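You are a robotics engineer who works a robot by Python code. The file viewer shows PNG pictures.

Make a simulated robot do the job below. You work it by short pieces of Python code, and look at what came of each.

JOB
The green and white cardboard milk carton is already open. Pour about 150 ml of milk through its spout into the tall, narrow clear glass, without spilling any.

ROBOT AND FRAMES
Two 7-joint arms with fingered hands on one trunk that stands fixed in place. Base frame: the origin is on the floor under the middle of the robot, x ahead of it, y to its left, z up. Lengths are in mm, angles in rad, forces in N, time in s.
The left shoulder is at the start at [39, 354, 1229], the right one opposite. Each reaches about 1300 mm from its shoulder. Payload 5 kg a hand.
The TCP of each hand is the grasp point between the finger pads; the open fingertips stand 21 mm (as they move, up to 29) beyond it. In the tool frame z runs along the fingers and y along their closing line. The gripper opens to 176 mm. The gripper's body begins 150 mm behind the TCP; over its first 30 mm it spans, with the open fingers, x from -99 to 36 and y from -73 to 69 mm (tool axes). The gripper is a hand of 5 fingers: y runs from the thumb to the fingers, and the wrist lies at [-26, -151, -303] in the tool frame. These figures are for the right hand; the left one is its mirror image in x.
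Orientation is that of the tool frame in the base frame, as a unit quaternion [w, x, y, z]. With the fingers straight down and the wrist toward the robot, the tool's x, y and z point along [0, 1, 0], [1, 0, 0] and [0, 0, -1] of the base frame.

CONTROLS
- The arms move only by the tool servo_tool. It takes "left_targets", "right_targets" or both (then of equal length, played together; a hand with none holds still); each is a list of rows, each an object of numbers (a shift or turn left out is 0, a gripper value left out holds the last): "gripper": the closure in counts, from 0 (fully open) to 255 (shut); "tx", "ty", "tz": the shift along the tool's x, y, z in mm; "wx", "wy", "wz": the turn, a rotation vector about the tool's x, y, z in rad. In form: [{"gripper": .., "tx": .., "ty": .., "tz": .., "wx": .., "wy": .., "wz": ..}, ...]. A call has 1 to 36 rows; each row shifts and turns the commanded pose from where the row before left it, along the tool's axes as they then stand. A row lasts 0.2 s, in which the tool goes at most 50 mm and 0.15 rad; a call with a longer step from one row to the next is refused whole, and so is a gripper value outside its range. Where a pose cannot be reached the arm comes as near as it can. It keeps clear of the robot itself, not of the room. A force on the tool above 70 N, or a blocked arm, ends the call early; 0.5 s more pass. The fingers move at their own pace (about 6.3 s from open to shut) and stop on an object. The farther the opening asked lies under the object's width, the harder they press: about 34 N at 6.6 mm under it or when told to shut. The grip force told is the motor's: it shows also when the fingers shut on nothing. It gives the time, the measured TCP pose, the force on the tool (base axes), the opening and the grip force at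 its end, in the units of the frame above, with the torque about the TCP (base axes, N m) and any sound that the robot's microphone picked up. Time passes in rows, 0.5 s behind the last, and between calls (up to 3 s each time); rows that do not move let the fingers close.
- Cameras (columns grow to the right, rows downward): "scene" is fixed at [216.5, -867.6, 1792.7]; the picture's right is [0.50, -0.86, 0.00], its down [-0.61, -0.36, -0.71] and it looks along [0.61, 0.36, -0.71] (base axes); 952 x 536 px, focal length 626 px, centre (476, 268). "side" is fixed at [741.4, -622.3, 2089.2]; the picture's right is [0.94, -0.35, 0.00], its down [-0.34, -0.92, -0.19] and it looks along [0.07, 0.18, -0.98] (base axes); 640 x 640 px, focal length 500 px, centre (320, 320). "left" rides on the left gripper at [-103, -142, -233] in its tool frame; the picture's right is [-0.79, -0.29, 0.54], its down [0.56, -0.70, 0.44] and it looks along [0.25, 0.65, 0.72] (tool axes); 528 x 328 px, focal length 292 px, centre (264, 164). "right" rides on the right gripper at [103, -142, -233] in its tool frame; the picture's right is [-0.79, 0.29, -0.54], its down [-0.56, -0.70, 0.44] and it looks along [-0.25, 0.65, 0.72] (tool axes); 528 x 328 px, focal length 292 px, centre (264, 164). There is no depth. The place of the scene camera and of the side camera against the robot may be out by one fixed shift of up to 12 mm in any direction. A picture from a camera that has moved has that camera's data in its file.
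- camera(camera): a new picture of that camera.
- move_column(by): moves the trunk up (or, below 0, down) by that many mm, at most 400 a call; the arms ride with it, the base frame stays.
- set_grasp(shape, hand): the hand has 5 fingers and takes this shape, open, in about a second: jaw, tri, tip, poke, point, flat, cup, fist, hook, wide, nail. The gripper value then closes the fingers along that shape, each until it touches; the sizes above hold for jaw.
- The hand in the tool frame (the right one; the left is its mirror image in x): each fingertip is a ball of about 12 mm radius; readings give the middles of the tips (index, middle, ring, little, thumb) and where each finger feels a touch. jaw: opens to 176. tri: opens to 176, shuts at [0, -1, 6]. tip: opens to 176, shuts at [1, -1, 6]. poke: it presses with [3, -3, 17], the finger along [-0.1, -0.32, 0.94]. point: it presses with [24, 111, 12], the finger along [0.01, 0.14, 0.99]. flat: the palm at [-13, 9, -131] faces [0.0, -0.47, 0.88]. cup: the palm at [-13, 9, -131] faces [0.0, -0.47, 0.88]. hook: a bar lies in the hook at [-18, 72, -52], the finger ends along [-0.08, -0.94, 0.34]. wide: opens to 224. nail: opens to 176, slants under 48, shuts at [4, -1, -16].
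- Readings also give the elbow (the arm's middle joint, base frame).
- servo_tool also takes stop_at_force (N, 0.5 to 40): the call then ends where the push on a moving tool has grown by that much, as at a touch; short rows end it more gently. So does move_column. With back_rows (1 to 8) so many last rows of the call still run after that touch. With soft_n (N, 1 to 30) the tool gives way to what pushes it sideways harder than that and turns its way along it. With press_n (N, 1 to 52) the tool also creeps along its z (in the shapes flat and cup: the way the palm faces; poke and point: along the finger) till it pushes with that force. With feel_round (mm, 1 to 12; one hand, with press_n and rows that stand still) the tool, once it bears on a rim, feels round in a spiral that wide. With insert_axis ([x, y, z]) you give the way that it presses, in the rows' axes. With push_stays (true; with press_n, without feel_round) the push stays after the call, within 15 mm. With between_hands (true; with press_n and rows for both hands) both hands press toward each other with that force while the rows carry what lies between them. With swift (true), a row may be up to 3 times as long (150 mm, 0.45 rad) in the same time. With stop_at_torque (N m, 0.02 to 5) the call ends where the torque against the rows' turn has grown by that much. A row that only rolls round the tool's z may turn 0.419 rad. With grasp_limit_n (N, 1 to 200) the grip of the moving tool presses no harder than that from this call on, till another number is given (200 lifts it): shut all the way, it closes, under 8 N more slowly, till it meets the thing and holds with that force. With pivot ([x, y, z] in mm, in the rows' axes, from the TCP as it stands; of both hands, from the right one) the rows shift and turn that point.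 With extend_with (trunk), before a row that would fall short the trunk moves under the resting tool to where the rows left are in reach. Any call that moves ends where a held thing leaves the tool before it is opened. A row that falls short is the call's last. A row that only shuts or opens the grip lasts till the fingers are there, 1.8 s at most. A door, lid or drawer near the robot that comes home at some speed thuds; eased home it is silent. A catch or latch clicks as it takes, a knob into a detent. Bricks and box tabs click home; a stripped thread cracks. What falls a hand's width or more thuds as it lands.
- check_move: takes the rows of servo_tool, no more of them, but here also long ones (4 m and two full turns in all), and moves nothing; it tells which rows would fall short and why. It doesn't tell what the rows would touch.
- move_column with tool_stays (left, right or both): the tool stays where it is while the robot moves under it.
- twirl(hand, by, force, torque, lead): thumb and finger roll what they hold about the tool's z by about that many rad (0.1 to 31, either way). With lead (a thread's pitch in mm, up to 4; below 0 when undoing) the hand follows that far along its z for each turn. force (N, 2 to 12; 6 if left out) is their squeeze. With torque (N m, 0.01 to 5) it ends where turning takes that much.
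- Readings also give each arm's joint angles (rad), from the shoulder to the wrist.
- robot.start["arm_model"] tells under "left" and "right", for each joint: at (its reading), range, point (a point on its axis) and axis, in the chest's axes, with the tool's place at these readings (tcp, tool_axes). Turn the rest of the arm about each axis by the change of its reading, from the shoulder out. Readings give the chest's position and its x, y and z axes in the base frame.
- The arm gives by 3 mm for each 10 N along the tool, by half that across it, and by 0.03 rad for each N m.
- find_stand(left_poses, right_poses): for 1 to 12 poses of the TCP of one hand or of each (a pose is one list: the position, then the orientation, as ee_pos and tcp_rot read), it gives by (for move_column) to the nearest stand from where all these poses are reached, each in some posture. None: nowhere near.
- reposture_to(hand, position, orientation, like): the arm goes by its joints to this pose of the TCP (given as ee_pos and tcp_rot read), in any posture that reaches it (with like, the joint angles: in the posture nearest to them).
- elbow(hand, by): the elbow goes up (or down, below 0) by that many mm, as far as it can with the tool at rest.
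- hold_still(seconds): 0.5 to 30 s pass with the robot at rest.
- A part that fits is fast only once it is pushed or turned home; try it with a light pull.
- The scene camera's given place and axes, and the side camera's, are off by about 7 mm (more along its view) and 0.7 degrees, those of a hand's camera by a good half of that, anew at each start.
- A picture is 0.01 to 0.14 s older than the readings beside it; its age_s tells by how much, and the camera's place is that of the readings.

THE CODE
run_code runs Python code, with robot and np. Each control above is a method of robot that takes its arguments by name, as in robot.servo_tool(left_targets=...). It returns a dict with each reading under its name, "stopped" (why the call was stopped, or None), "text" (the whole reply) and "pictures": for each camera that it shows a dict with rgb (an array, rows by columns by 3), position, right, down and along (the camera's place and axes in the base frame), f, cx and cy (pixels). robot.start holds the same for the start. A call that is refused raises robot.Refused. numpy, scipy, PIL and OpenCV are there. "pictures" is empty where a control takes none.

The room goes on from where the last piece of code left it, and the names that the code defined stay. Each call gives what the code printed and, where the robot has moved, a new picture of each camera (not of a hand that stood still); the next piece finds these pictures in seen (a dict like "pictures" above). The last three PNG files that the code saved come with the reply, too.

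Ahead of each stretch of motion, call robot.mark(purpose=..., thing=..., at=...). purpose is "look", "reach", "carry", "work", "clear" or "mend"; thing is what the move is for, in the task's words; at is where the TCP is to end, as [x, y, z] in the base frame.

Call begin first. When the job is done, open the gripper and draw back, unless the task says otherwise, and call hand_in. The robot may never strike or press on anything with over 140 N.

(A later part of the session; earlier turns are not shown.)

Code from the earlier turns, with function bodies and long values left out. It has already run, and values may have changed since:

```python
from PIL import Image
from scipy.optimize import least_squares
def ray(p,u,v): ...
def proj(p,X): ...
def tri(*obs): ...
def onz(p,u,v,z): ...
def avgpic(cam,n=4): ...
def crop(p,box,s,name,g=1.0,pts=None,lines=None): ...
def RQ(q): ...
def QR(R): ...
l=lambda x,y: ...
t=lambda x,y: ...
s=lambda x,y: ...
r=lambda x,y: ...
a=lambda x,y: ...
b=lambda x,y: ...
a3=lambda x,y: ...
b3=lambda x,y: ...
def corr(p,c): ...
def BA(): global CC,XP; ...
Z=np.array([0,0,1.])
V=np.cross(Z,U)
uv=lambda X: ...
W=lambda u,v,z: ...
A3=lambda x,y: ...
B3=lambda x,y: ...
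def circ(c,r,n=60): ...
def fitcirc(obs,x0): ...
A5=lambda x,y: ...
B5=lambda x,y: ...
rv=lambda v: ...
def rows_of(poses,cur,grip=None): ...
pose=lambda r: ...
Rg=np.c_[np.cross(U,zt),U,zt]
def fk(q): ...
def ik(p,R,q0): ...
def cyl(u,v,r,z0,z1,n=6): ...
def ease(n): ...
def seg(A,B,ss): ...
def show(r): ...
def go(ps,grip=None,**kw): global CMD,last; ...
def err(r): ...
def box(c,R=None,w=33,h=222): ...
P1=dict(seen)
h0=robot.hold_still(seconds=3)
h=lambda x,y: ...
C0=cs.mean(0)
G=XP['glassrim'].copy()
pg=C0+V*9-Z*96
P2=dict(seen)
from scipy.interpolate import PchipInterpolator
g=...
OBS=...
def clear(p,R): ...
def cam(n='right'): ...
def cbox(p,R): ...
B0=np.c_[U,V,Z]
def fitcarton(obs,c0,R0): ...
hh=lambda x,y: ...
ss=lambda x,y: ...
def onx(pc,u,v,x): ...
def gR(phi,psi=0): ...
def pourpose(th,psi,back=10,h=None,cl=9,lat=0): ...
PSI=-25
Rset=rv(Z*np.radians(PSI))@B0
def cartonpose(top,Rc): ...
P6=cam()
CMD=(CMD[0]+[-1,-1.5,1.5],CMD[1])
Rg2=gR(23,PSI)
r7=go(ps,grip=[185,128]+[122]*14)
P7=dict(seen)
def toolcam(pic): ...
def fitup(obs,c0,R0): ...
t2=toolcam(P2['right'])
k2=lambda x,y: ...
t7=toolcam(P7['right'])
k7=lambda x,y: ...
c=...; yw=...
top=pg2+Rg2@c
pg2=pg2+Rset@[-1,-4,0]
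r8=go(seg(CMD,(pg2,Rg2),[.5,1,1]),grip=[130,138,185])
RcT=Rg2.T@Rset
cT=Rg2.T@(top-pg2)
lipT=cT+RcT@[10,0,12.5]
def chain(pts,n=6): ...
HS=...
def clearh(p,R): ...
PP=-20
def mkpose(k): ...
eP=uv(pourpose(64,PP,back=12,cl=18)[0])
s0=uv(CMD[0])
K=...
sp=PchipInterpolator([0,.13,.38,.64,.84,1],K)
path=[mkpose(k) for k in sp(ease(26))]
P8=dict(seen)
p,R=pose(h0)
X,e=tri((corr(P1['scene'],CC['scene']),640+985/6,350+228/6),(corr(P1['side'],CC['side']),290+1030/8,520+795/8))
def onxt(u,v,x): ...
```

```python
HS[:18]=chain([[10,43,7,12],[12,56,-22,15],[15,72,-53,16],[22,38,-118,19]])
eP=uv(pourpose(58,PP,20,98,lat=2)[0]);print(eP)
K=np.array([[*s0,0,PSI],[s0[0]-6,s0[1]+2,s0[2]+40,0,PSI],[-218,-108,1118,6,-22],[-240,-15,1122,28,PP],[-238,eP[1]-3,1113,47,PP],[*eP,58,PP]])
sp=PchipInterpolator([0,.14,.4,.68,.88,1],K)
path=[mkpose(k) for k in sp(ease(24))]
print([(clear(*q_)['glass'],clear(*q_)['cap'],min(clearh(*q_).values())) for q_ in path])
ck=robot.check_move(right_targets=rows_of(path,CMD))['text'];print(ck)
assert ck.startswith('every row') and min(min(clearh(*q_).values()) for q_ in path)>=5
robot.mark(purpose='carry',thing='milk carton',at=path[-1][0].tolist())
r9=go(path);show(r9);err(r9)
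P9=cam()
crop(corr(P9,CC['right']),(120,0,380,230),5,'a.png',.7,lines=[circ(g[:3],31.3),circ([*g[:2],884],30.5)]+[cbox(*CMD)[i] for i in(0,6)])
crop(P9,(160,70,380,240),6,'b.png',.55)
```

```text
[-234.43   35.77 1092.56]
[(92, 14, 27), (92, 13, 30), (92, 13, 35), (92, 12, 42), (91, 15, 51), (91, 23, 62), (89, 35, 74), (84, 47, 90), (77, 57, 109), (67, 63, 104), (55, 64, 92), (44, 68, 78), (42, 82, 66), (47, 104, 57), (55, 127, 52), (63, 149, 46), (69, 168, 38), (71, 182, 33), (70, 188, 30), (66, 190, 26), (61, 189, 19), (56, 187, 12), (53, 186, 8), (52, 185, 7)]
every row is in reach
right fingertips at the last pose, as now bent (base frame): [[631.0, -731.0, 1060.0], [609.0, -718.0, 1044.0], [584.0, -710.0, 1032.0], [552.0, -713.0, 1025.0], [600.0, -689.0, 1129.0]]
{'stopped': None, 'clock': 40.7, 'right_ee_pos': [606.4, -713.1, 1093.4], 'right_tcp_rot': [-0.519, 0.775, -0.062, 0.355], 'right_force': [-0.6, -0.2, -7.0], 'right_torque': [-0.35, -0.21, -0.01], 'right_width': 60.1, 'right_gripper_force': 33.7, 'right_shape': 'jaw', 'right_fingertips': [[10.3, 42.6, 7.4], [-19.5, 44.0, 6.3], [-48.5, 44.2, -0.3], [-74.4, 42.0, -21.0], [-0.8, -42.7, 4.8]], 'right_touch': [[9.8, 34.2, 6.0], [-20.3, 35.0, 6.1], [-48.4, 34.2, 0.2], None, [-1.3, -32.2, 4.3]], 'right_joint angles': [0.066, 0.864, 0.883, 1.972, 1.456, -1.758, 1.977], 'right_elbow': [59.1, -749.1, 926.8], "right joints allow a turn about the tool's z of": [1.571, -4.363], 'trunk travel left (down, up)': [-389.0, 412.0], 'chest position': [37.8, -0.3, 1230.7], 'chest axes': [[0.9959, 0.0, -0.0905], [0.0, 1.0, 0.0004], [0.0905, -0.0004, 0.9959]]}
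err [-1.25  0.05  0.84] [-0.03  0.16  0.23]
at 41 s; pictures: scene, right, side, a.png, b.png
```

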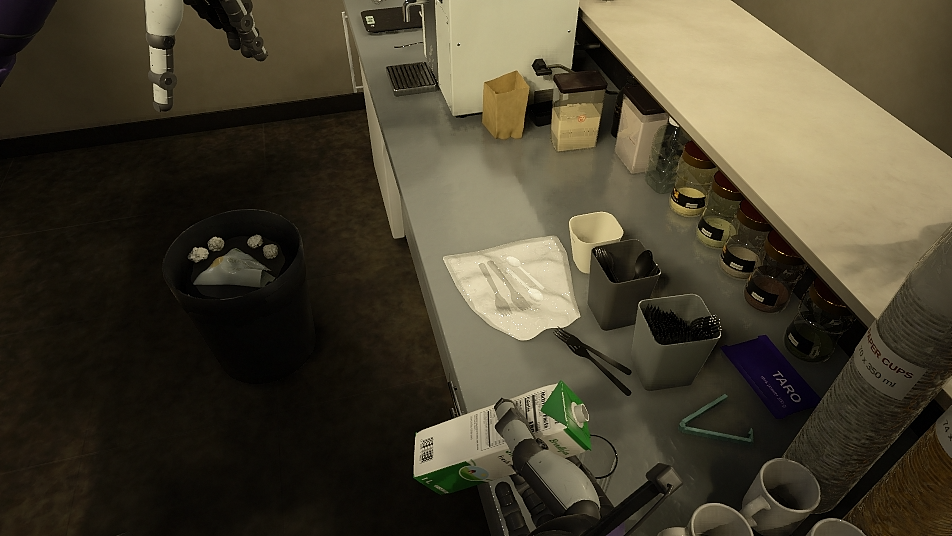

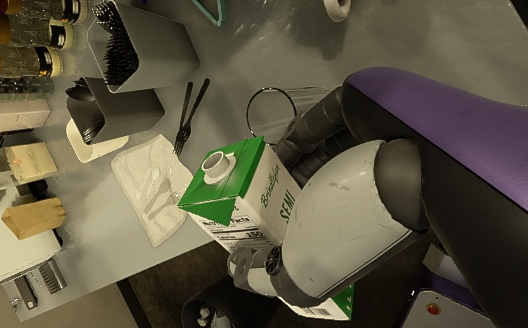

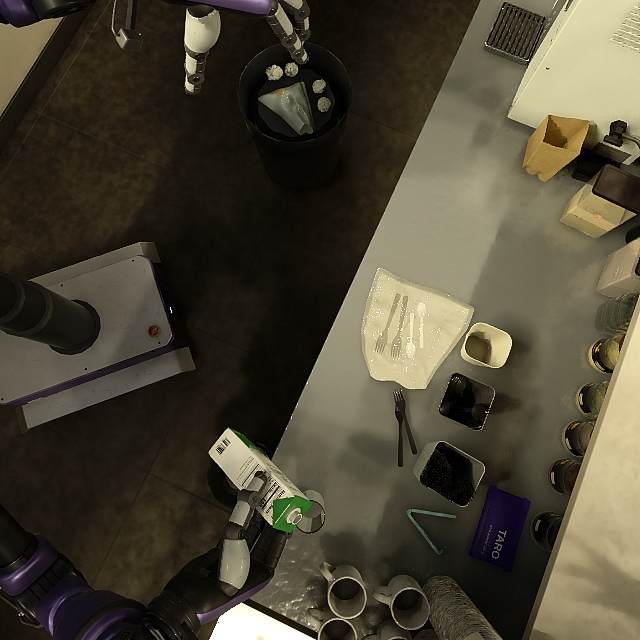

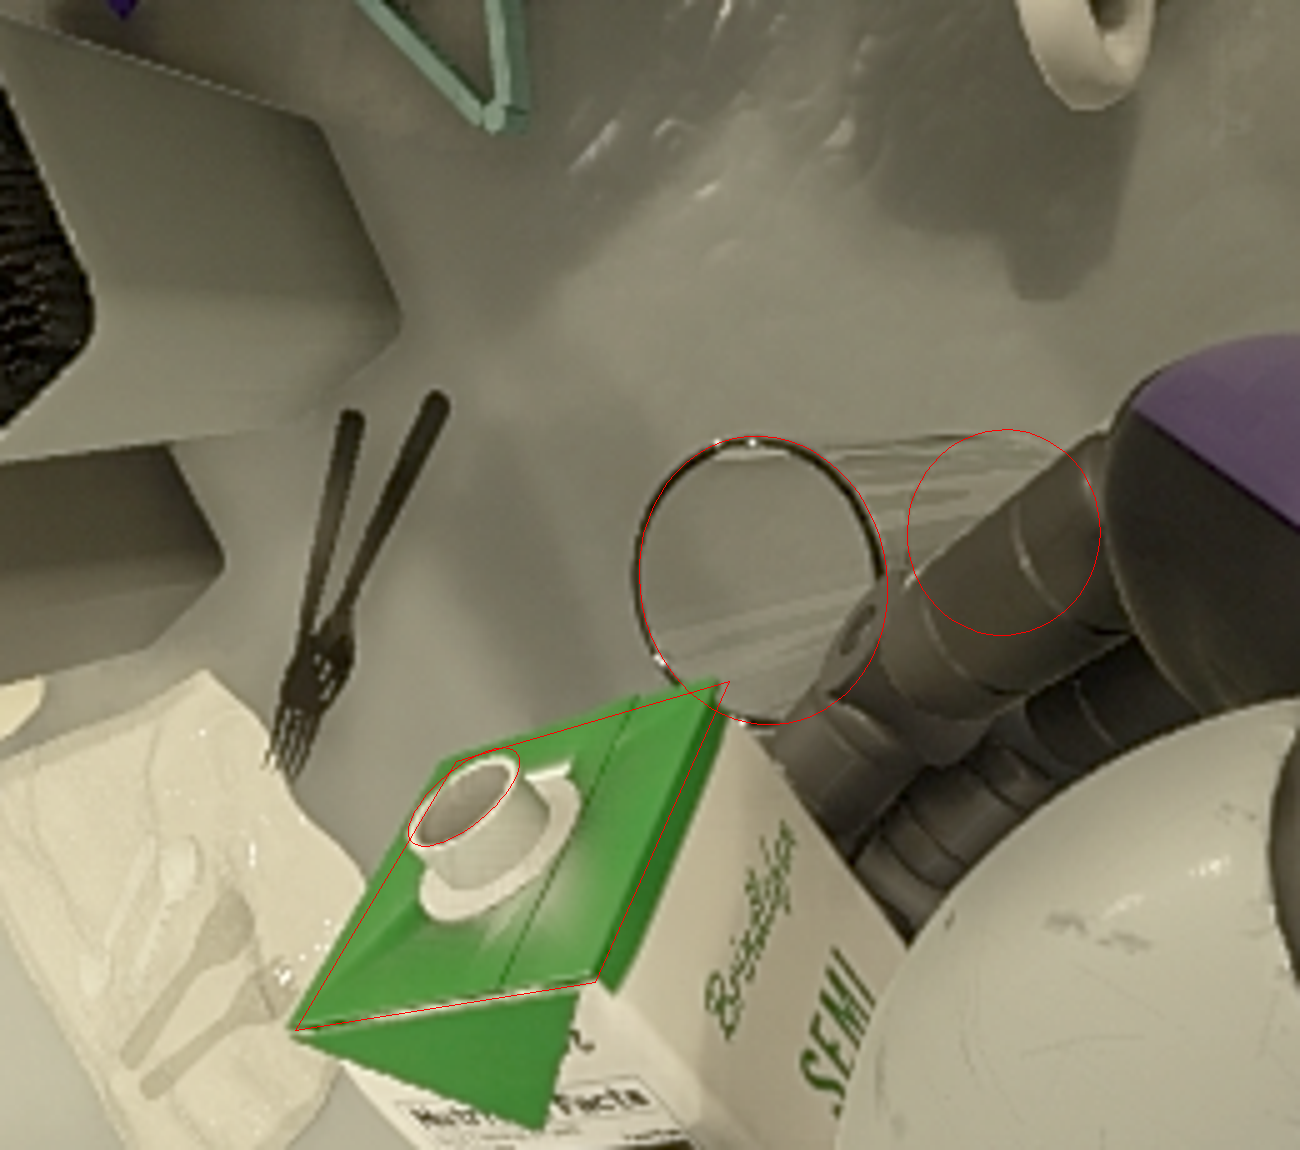

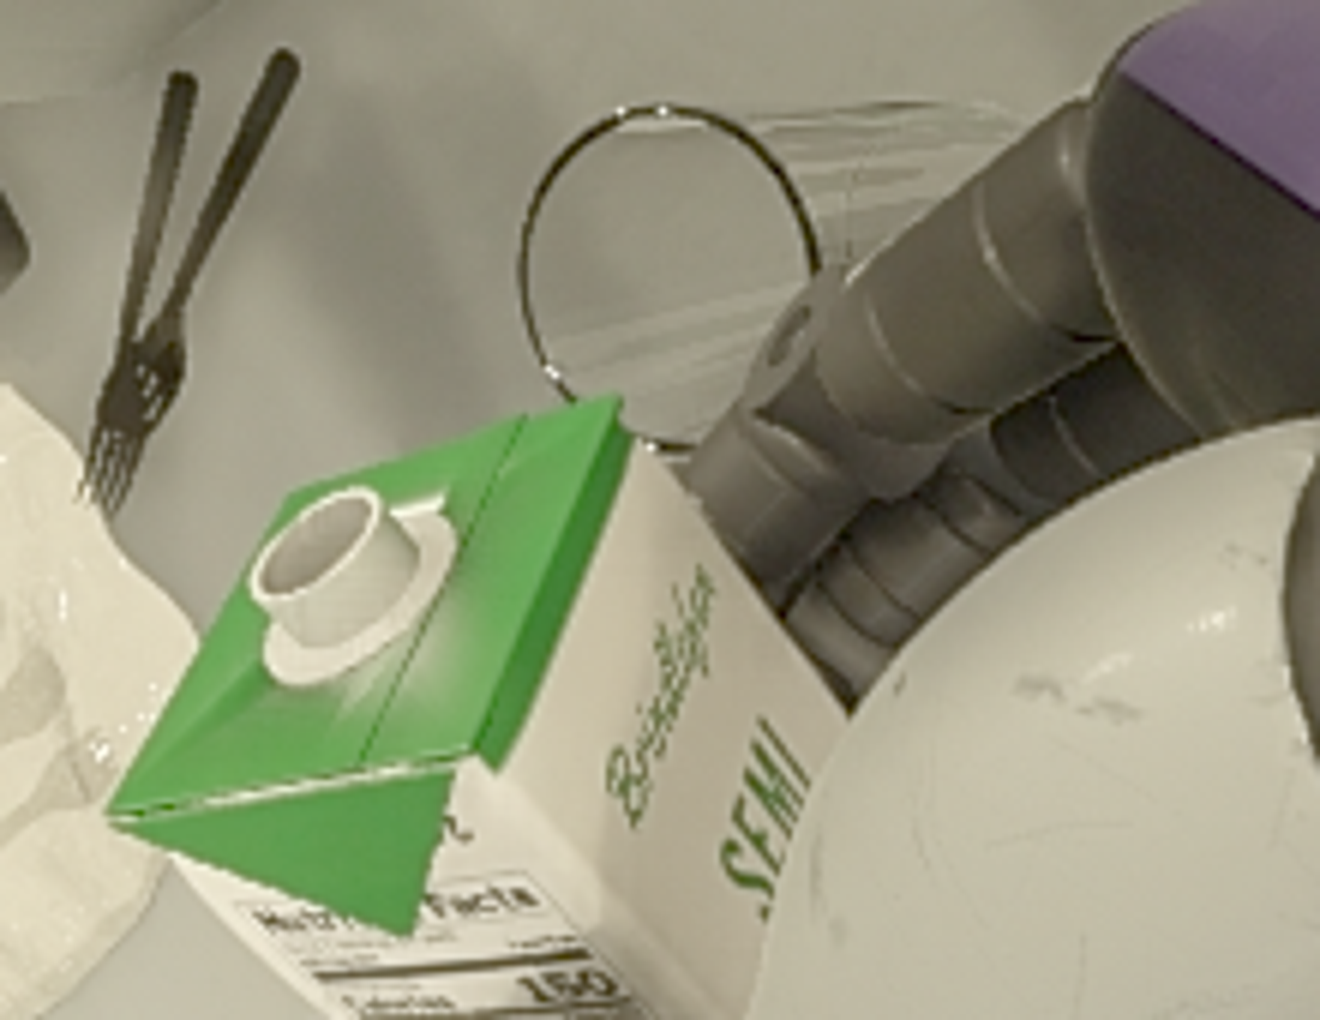

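```python
P9=dict(seen)
cr=robot.camera(camera='right');print(cr['text'][:400],list(cr))
crop(corr(P9['scene'],CC['scene']),(530,370,640,500),9,'a.png',.7,lines=[cbox(*CMD)[i] for i in(0,6)])
crop(corr(P9['side'],CC['side']),(250,475,340,555),12,'b.png',.7,lines=[cbox(*CMD)[i] for i in(0,6)])
crop(P6,(20,95,160,250),8,'c.png',.7)
```

```text
taken ['stopped', 'text', 'taken', 'pictures']
at 41 s; pictures: a.png, b.png, c.png
```

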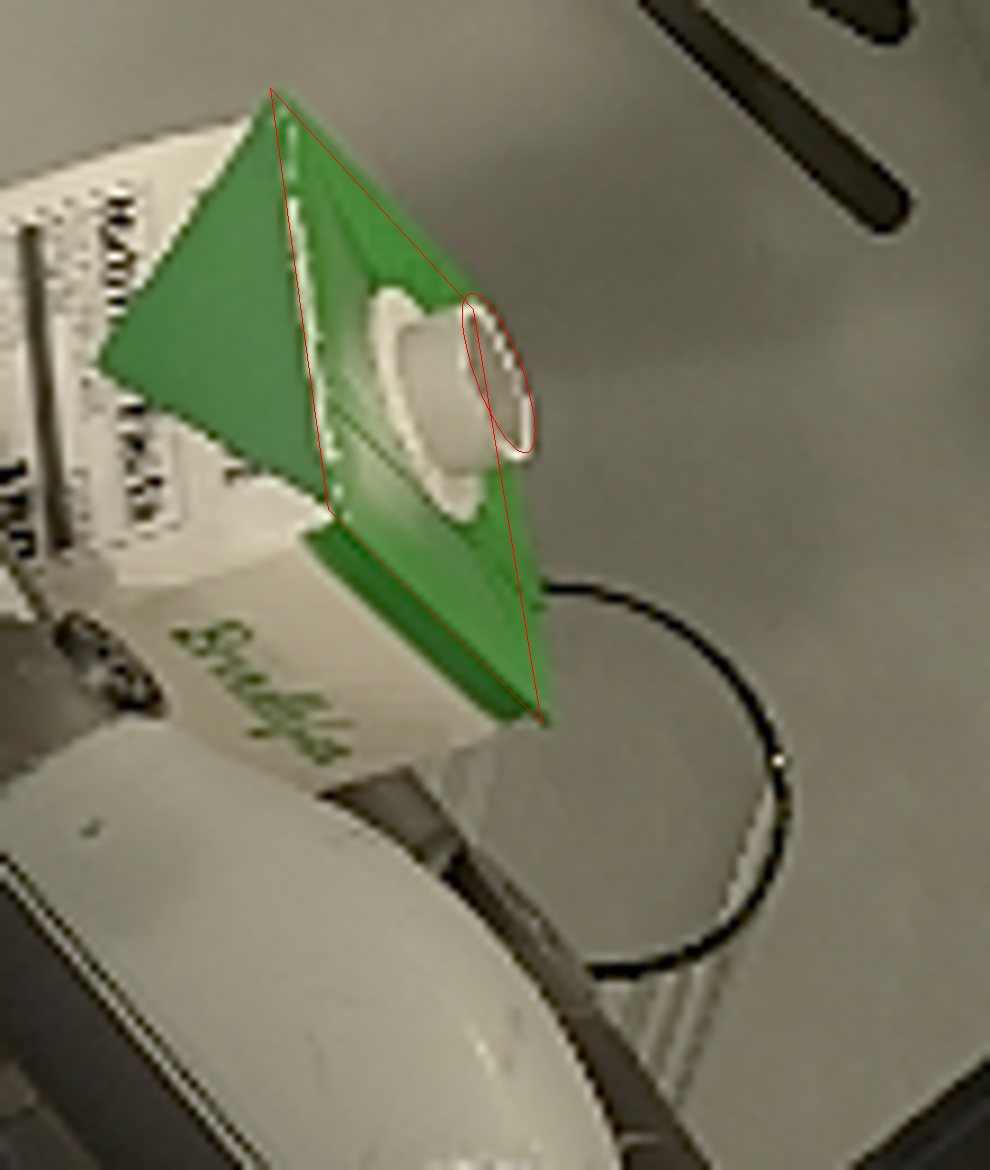

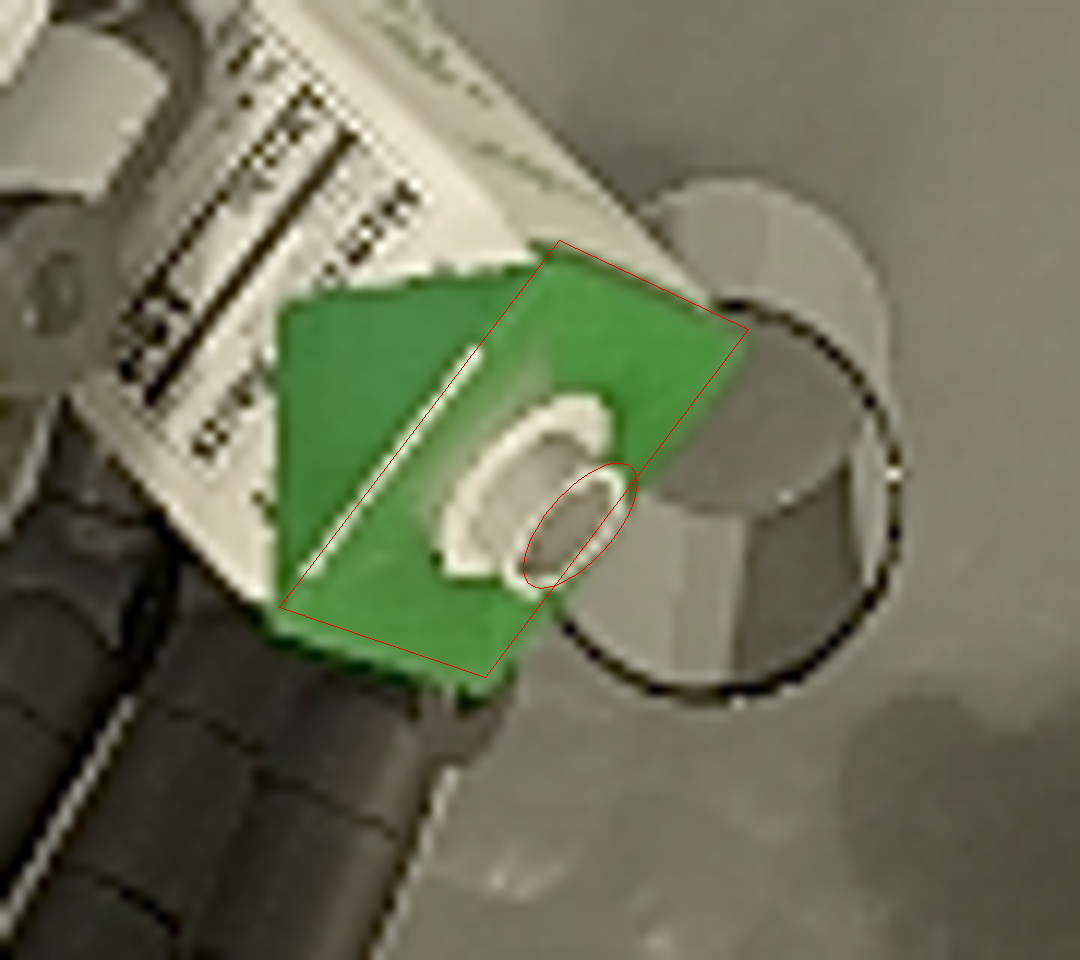

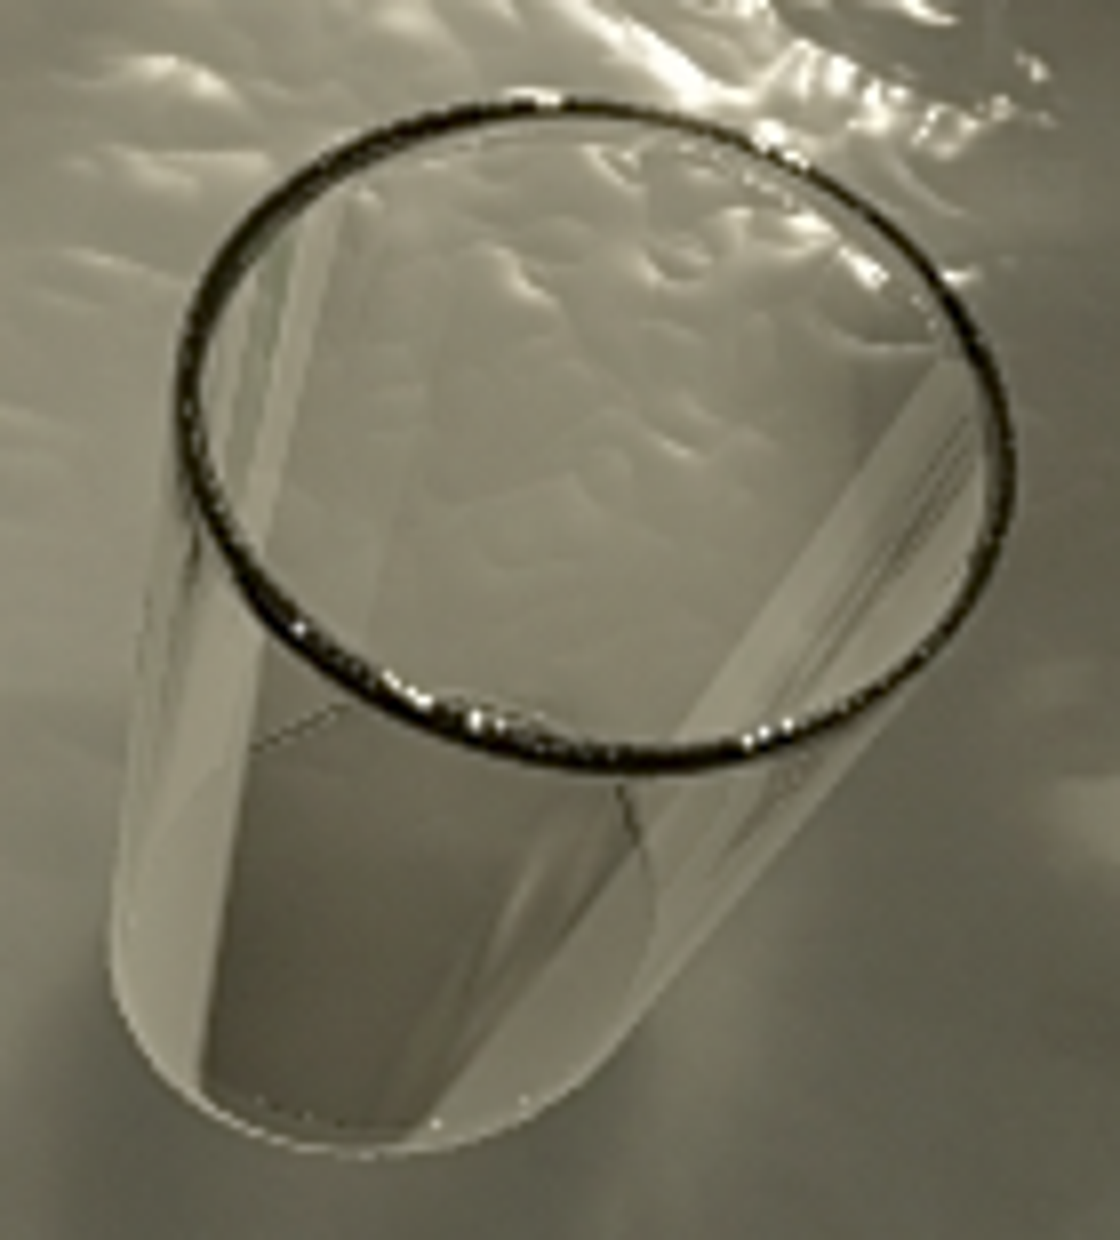

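```python
import cv2
from scipy.ndimage import map_coordinates
def PO(th):
    return pourpose(th,PP,np.interp(th,[58,64,68,71,75,80,90],[20,21,19.5,17,14,12,12]),np.interp(th,[58,64,68,71,75,80,90],[98,82,64,51,42,38,36]),lat=3)
MASK=np.ones((328,528),np.uint8)
cv2.fillPoly(MASK,[np.array([[170,210],[203,148],[264,131],[276,136],[292,112],[320,92],[345,72],[370,60],[528,90],[528,328],[220,328]])],0)
RIN=29.4;ZB=887
def samp(I,q): return map_coordinates(I,[q[...,1]-.5,q[...,0]-.5],order=1,mode='nearest')
def profile(pic):
    pc=corr(pic,CC['right']);I=pic['rgb'].astype(float).mean(2)
    q=proj(pc,circ(g[:3],31.3,120));q=q[samp(MASK.astype(float),q)>.99]
    ds=np.arange(-4,4.01,.25);D_=np.stack(np.meshgrid(ds,ds),-1).reshape(-1,2)
    sh=D_[np.argmin(np.minimum(samp(I,q[None]+D_[:,None]),110).mean(1))]
    pc['cx']+=sh[0];pc['cy']+=sh[1]
    far=g[:2]-pc['position'][:2];an=np.arctan2(far[1],far[0])+np.radians(np.linspace(-45,45,31))
    zs=np.arange(860,1000,1.);pr=[]
    for z in zs:
        q=proj(pc,np.c_[g[0]+RIN*np.cos(an),g[1]+RIN*np.sin(an),0*an+z]);ok=samp(MASK.astype(float),q)>.99
        pr.append(np.percentile(samp(I,q[ok]),60) if ok.sum()>4 else np.nan)
    return zs,np.array(pr),pc,sh
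ps=[PO(t) for t in 58+13*ease(9)]
print([(clear(*q_)['glass'],clearh(*q_)['glass']) for q_ in ps+[PO(t) for t in(73,75,77,80,83,86,90)]])
robot.mark(purpose='work',thing='pour milk from the carton into the glass',at=PO(83)[0].tolist())
r10=go(ps);show(r10);err(r10)
P10=cam();zs,pr0,pc,sh=profile(P10);print(sh,pr0[::4].round())
crop(pc,(180,40,350,200),7,'a.png',1,lines=[circ(g[:3],31.3),circ([*g[:2],ZB],RIN),circ([*g[:2],ZB+55],RIN)])
```

```text
[(51, 5), (50, 4), (48, 3), (45, 2), (38, 3), (31, 5), (25, 5), (20, 6), (18, 6), (15, 7), (11, 8), (10, 9), (9, 11), (10, 14), (10, 17), (11, 21)]
{'stopped': None, 'clock': 42.9, 'right_ee_pos': [606.7, -709.1, 1064.3], 'right_tcp_rot': [-0.584, 0.743, -0.127, 0.302], 'right_force': [0.0, 0.2, -6.9], 'right_torque': [-0.31, -0.21, -0.01], 'right_width': 60.0, 'right_gripper_force': 34.1, 'right_shape': 'jaw', 'right_fingertips': [[10.2, 44.3, 6.9], [-19.5, 44.0, 6.3], [-48.5, 44.2, -0.3], [-74.4, 42.0, -21.0], [0.4, -43.4, 5.3]], 'right_touch': [[9.9, 35.0, 7.3], [-19.3, 34.8, 7.4], [-48.4, 35.3, -0.5], None, [0.2, -32.3, 5.3]], 'right_joint angles': [0.01, 0.892, 0.848, 1.88, 1.585, -1.744, 2.072], 'right_elbow': [45.1, -759.6, 935.5], "right joints allow a turn about the tool's z of": [1.571, -4.363], 'trunk travel left (down, up)': [-389.0, 412.0], 'chest position': [37.8, -0.2, 1230.5], 'chest axes': [[0.9959, 0.0, -0.0905], [0.0, 1.0, 0.0004], [0.0905, -0.0004, 0.9959]]}
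err [-0.28  0.98  0.92] [-0.43  0.26  0.1 ]
[0.  0.5] [77. 78. 77. 78. 78. 77. 75. 78. 86. 85. 87. 88. 89. 90. 90. 90. 93. 84. 78. 89. 92. 92. 93. 93. 93. 93. 94. 93. 94. 92. 92. 91. 91. 93. 94.]
at 43 s; pictures: scene, right, side, a.png
```

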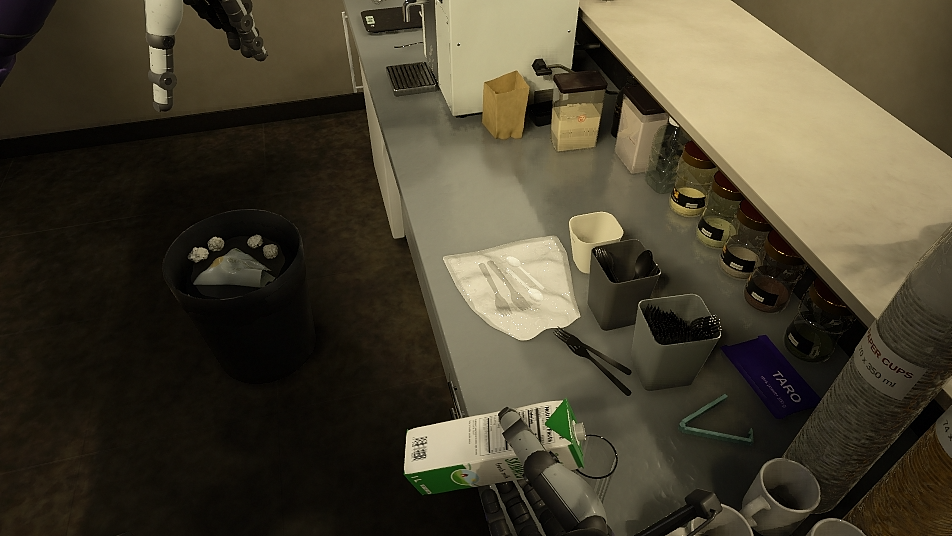

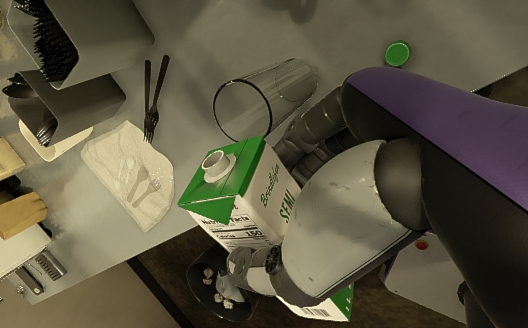

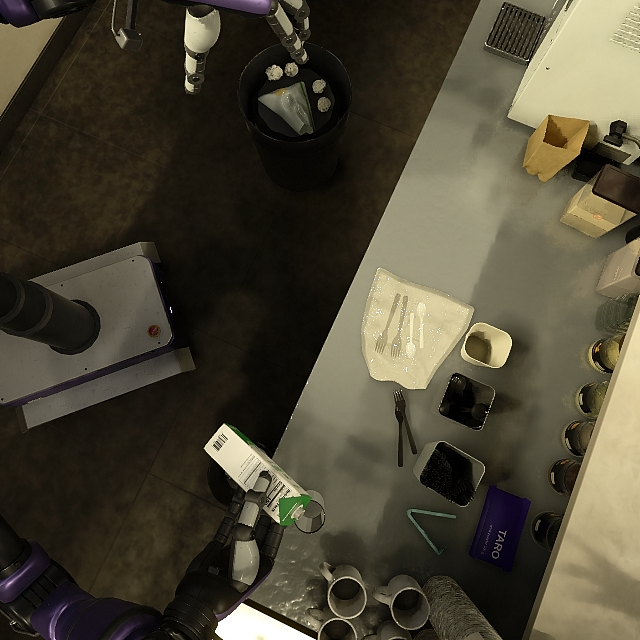

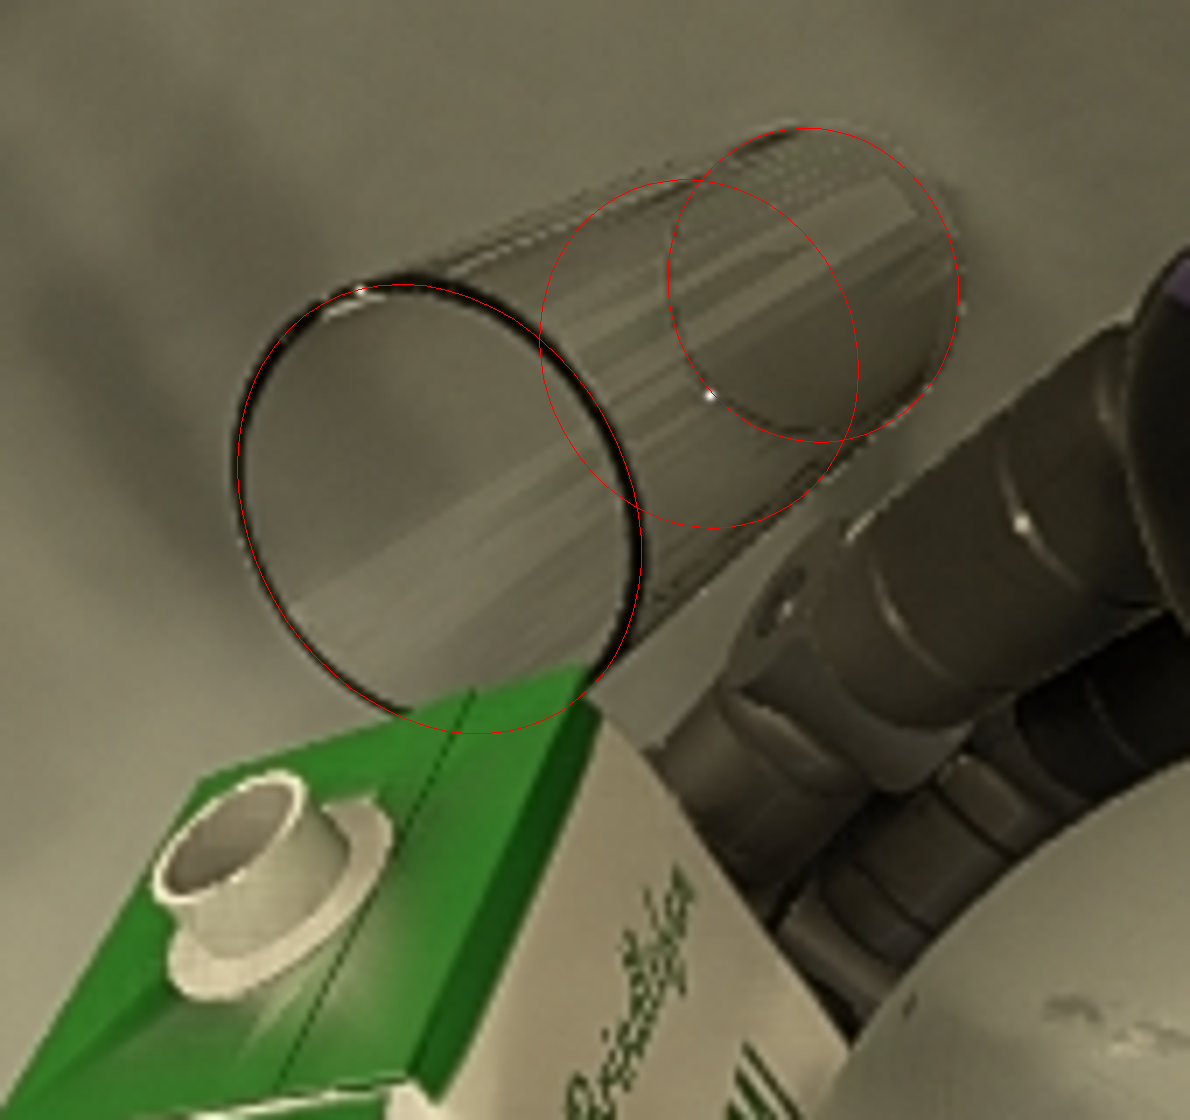

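```python
TH=71.;LOG=[]
def watch():
    pic=cam();zs,pr,pc,sh=profile(pic);I=pic['rgb'].astype(float).mean(2)
    disc=np.median(samp(I,proj(pc,np.r_[circ([*g[:2],ZB+4],18),circ([*g[:2],ZB+4],9)])))
    bg=np.nanmedian(pr[zs>975]);lev=None
    if disc>bg+18:
        thr=(disc+bg)/2;b_=(pr>thr).astype(float);k=np.argmax(np.cumsum(b_-.5))
        lev=zs[k]+np.clip((pr[k]-thr)/(pr[k]-pr[min(k+1,len(pr)-1)]+1e-6),0,1)
    LOG.append(dict(t=last['clock'],th=TH,pic=pc,disc=disc,bg=bg,lev=lev,F=last['right_force'],pr=pr))
    print(last['clock'],round(TH,1),round(disc),round(bg),lev and round(lev,1),last['right_force'],sh)
    return lev
def tilt(d,n=2):
    global TH
    go([PO(TH+d*(i+1)/n) for i in range(n)]);TH+=d
def sheet(L,name,box_=(180,20,340,190),s=3):
    w,h_=(box_[2]-box_[0])*s,(box_[3]-box_[1])*s;im=Image.new('RGB',(w*3,h_*((len(L)+2)//3)))
    for i,e in enumerate(L): im.paste(Image.fromarray(e['pic']['rgb']).crop(box_).resize((w,h_),Image.BICUBIC),(i%3*w,i//3*h_))
    im.save(name)
while TH<79.9:
    tilt(1.5)
    if watch() is not None or last['stopped']: break
sheet(LOG[-6:],'a.png')
```

```text
43.7 72.5 83 105 None [0.4, 1.0, -6.5] [0.75 2.25]
44.4 74.0 69 88 None [-0.2, 0.1, -6.6] [0.25 0.25]
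46.4 75.5 77 97 None [-0.1, 0.6, -7.3] [0.  1.5]
47.8 77.0 82 103 None [-0.2, -0.1, -7.3] [2.75 0.5 ]
49.4 78.5 81 103 None [0.7, -0.8, -6.5] [-0.75  0.5 ]
50.5 80.0 79 101 None [0.0, -1.0, -6.6] [1.25 0.5 ]
at 51 s; pictures: scene, right, side, a.png
```

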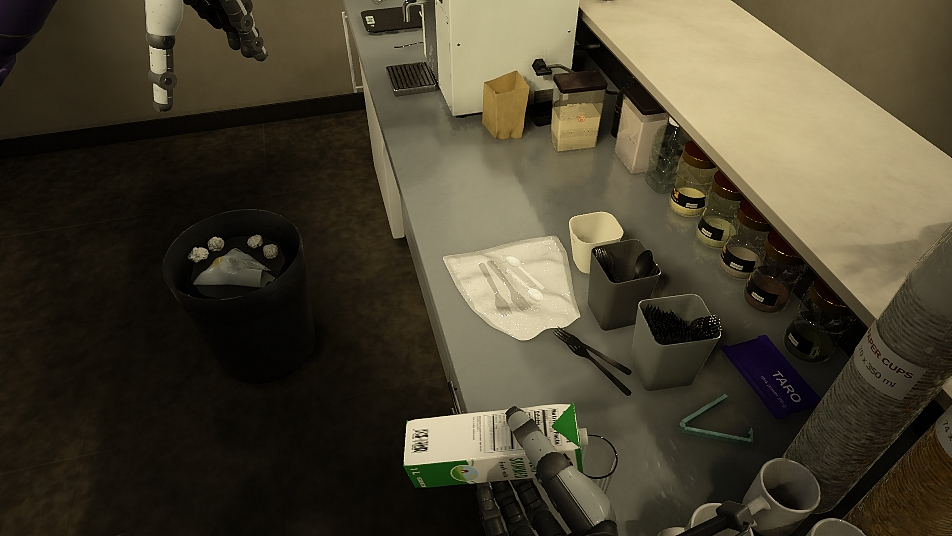

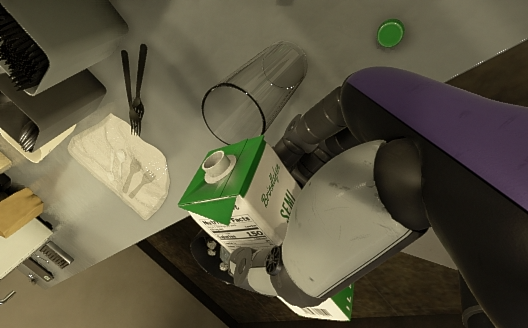

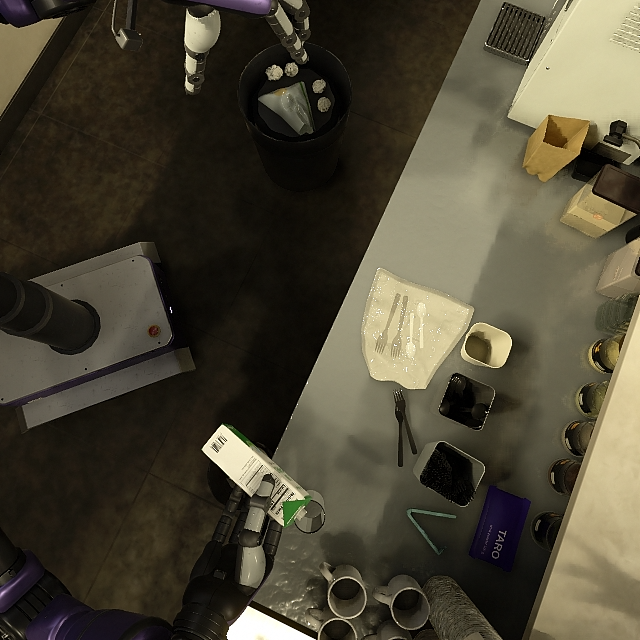

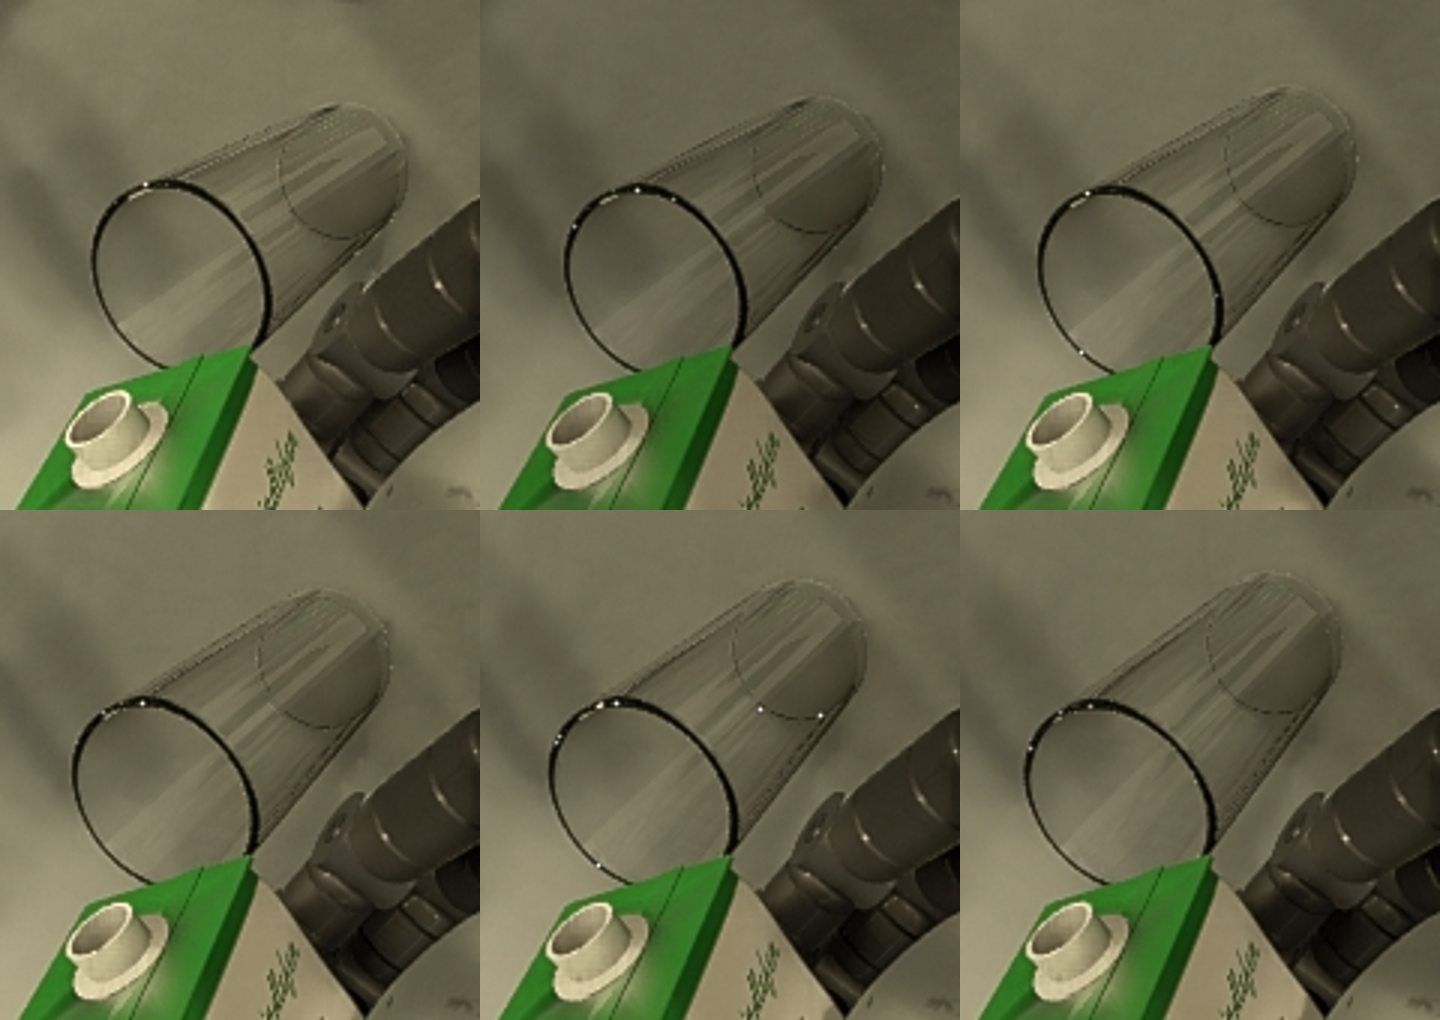

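```python
n0=len(LOG)
while TH<85.9:
    tilt(1.5)
    if watch() is not None or last['stopped'] or LOG[-1]['disc']>LOG[-1]['bg']*.92: break
sheet(LOG[n0:],'a.png')
crop(LOG[-1]['pic'],(180,20,340,190),7,'b.png')
```

```text
51.8 81.5 76 94 None [-0.4, -0.7, -6.9] [0.5 0. ]
53.1 83.0 152 101 892.2 [0.2, 0.0, -7.1] [-0.25  1.75]
at 54 s; pictures: scene, right, side, a.png, b.png
```

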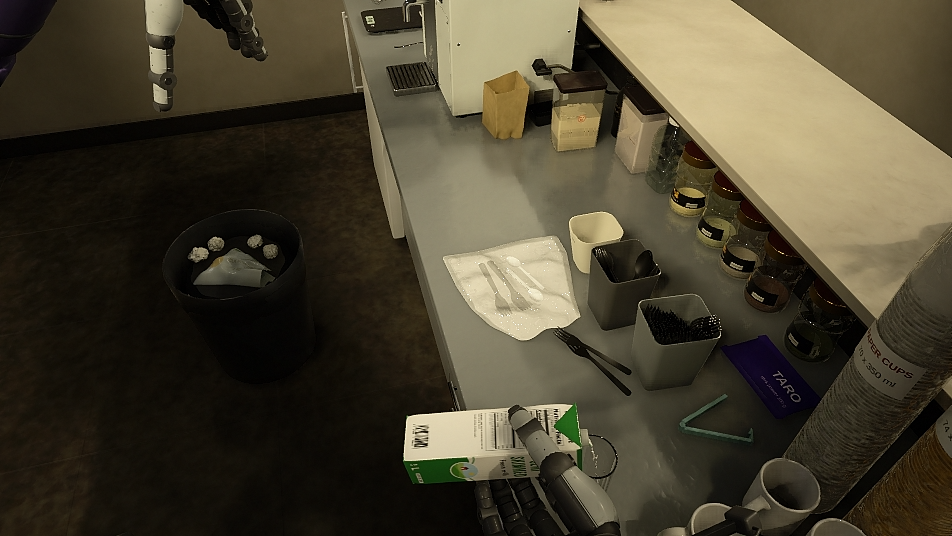

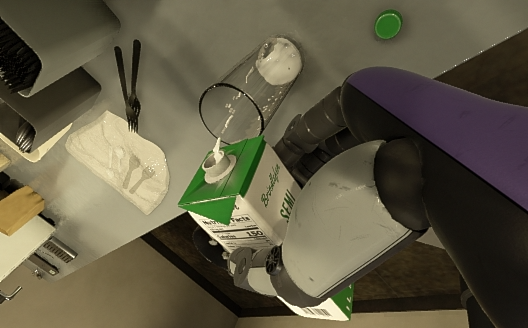

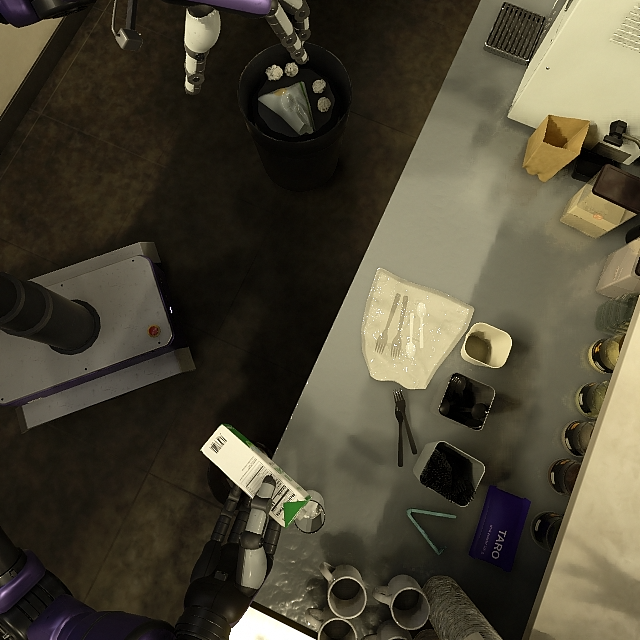

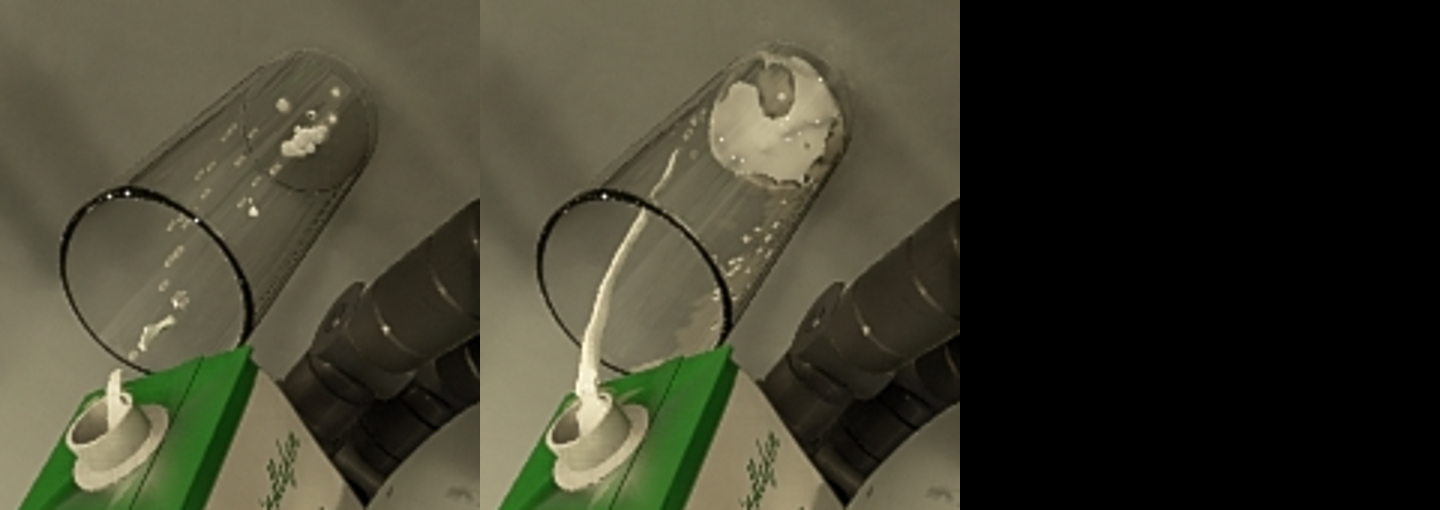

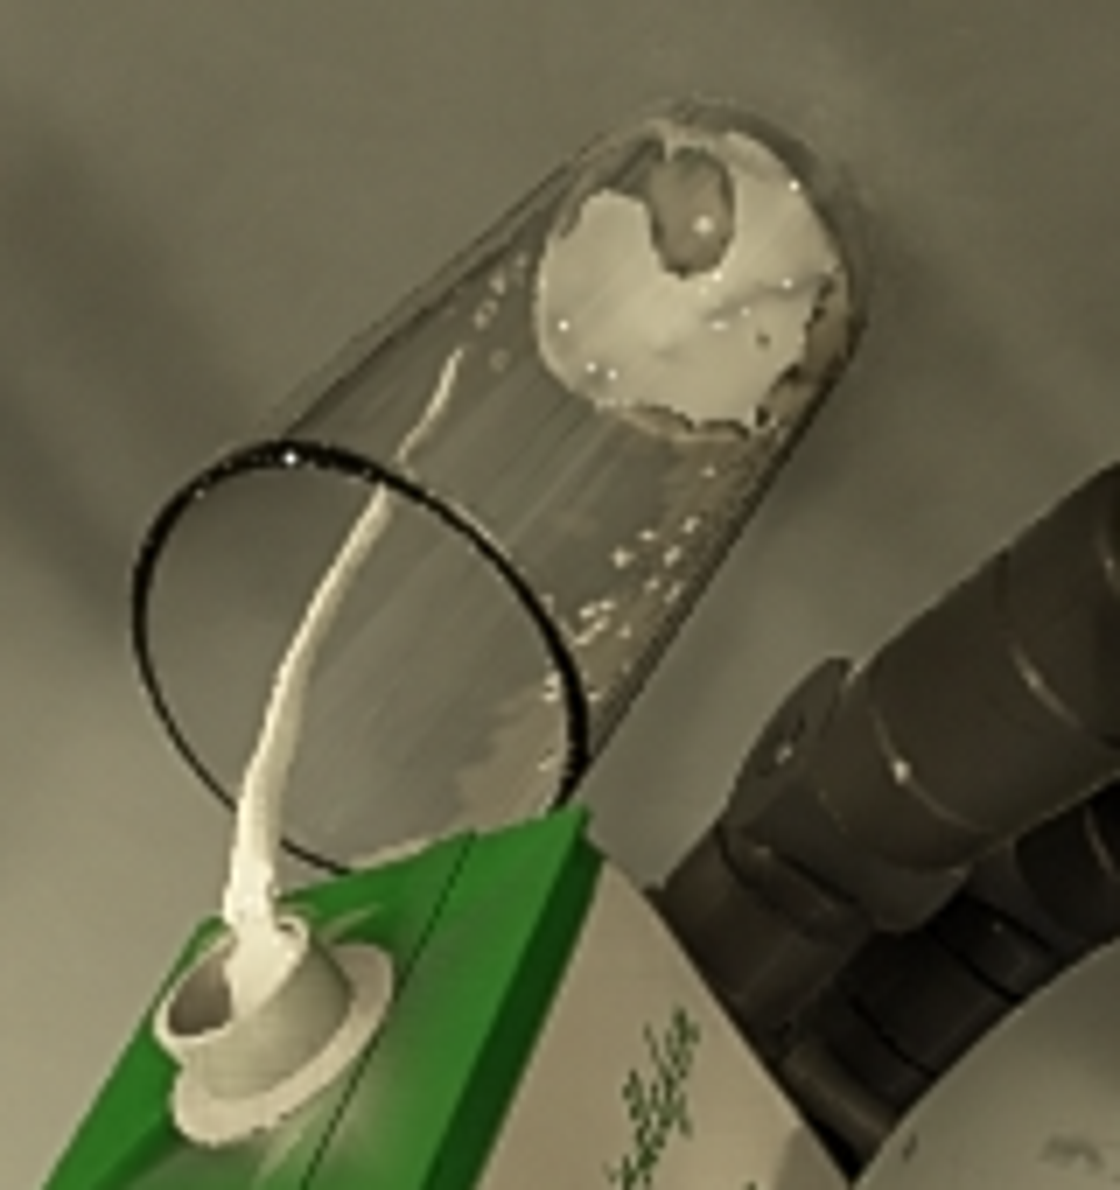

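```python
n0=len(LOG)
for i in range(6):
    if TH<85.9: tilt(1.0)
    else: last=robot.hold_still(seconds=0.5)
    lev=watch()
    if last['stopped'] or (lev or 0)>915: break
sheet(LOG[n0:],'a.png')
e=LOG[-1];crop(e['pic'],(180,15,340,185),7,'b.png',1,lines=[circ([*g[:2],ZB],RIN),circ([*g[:2],e['lev'] or ZB],RIN)])
```

```text
58.1 84.0 149 96 907.2 [-0.4, 0.2, -7.0] [0.75 1.75]
59.5 85.0 146 101 912.1 [0.2, 0.5, -6.2] [2. 2.]
60.8 86.0 149 103 919.6 [-0.2, -0.5, -5.5] [0.5 1. ]
at 61 s; pictures: scene, right, side, a.png, b.png
```

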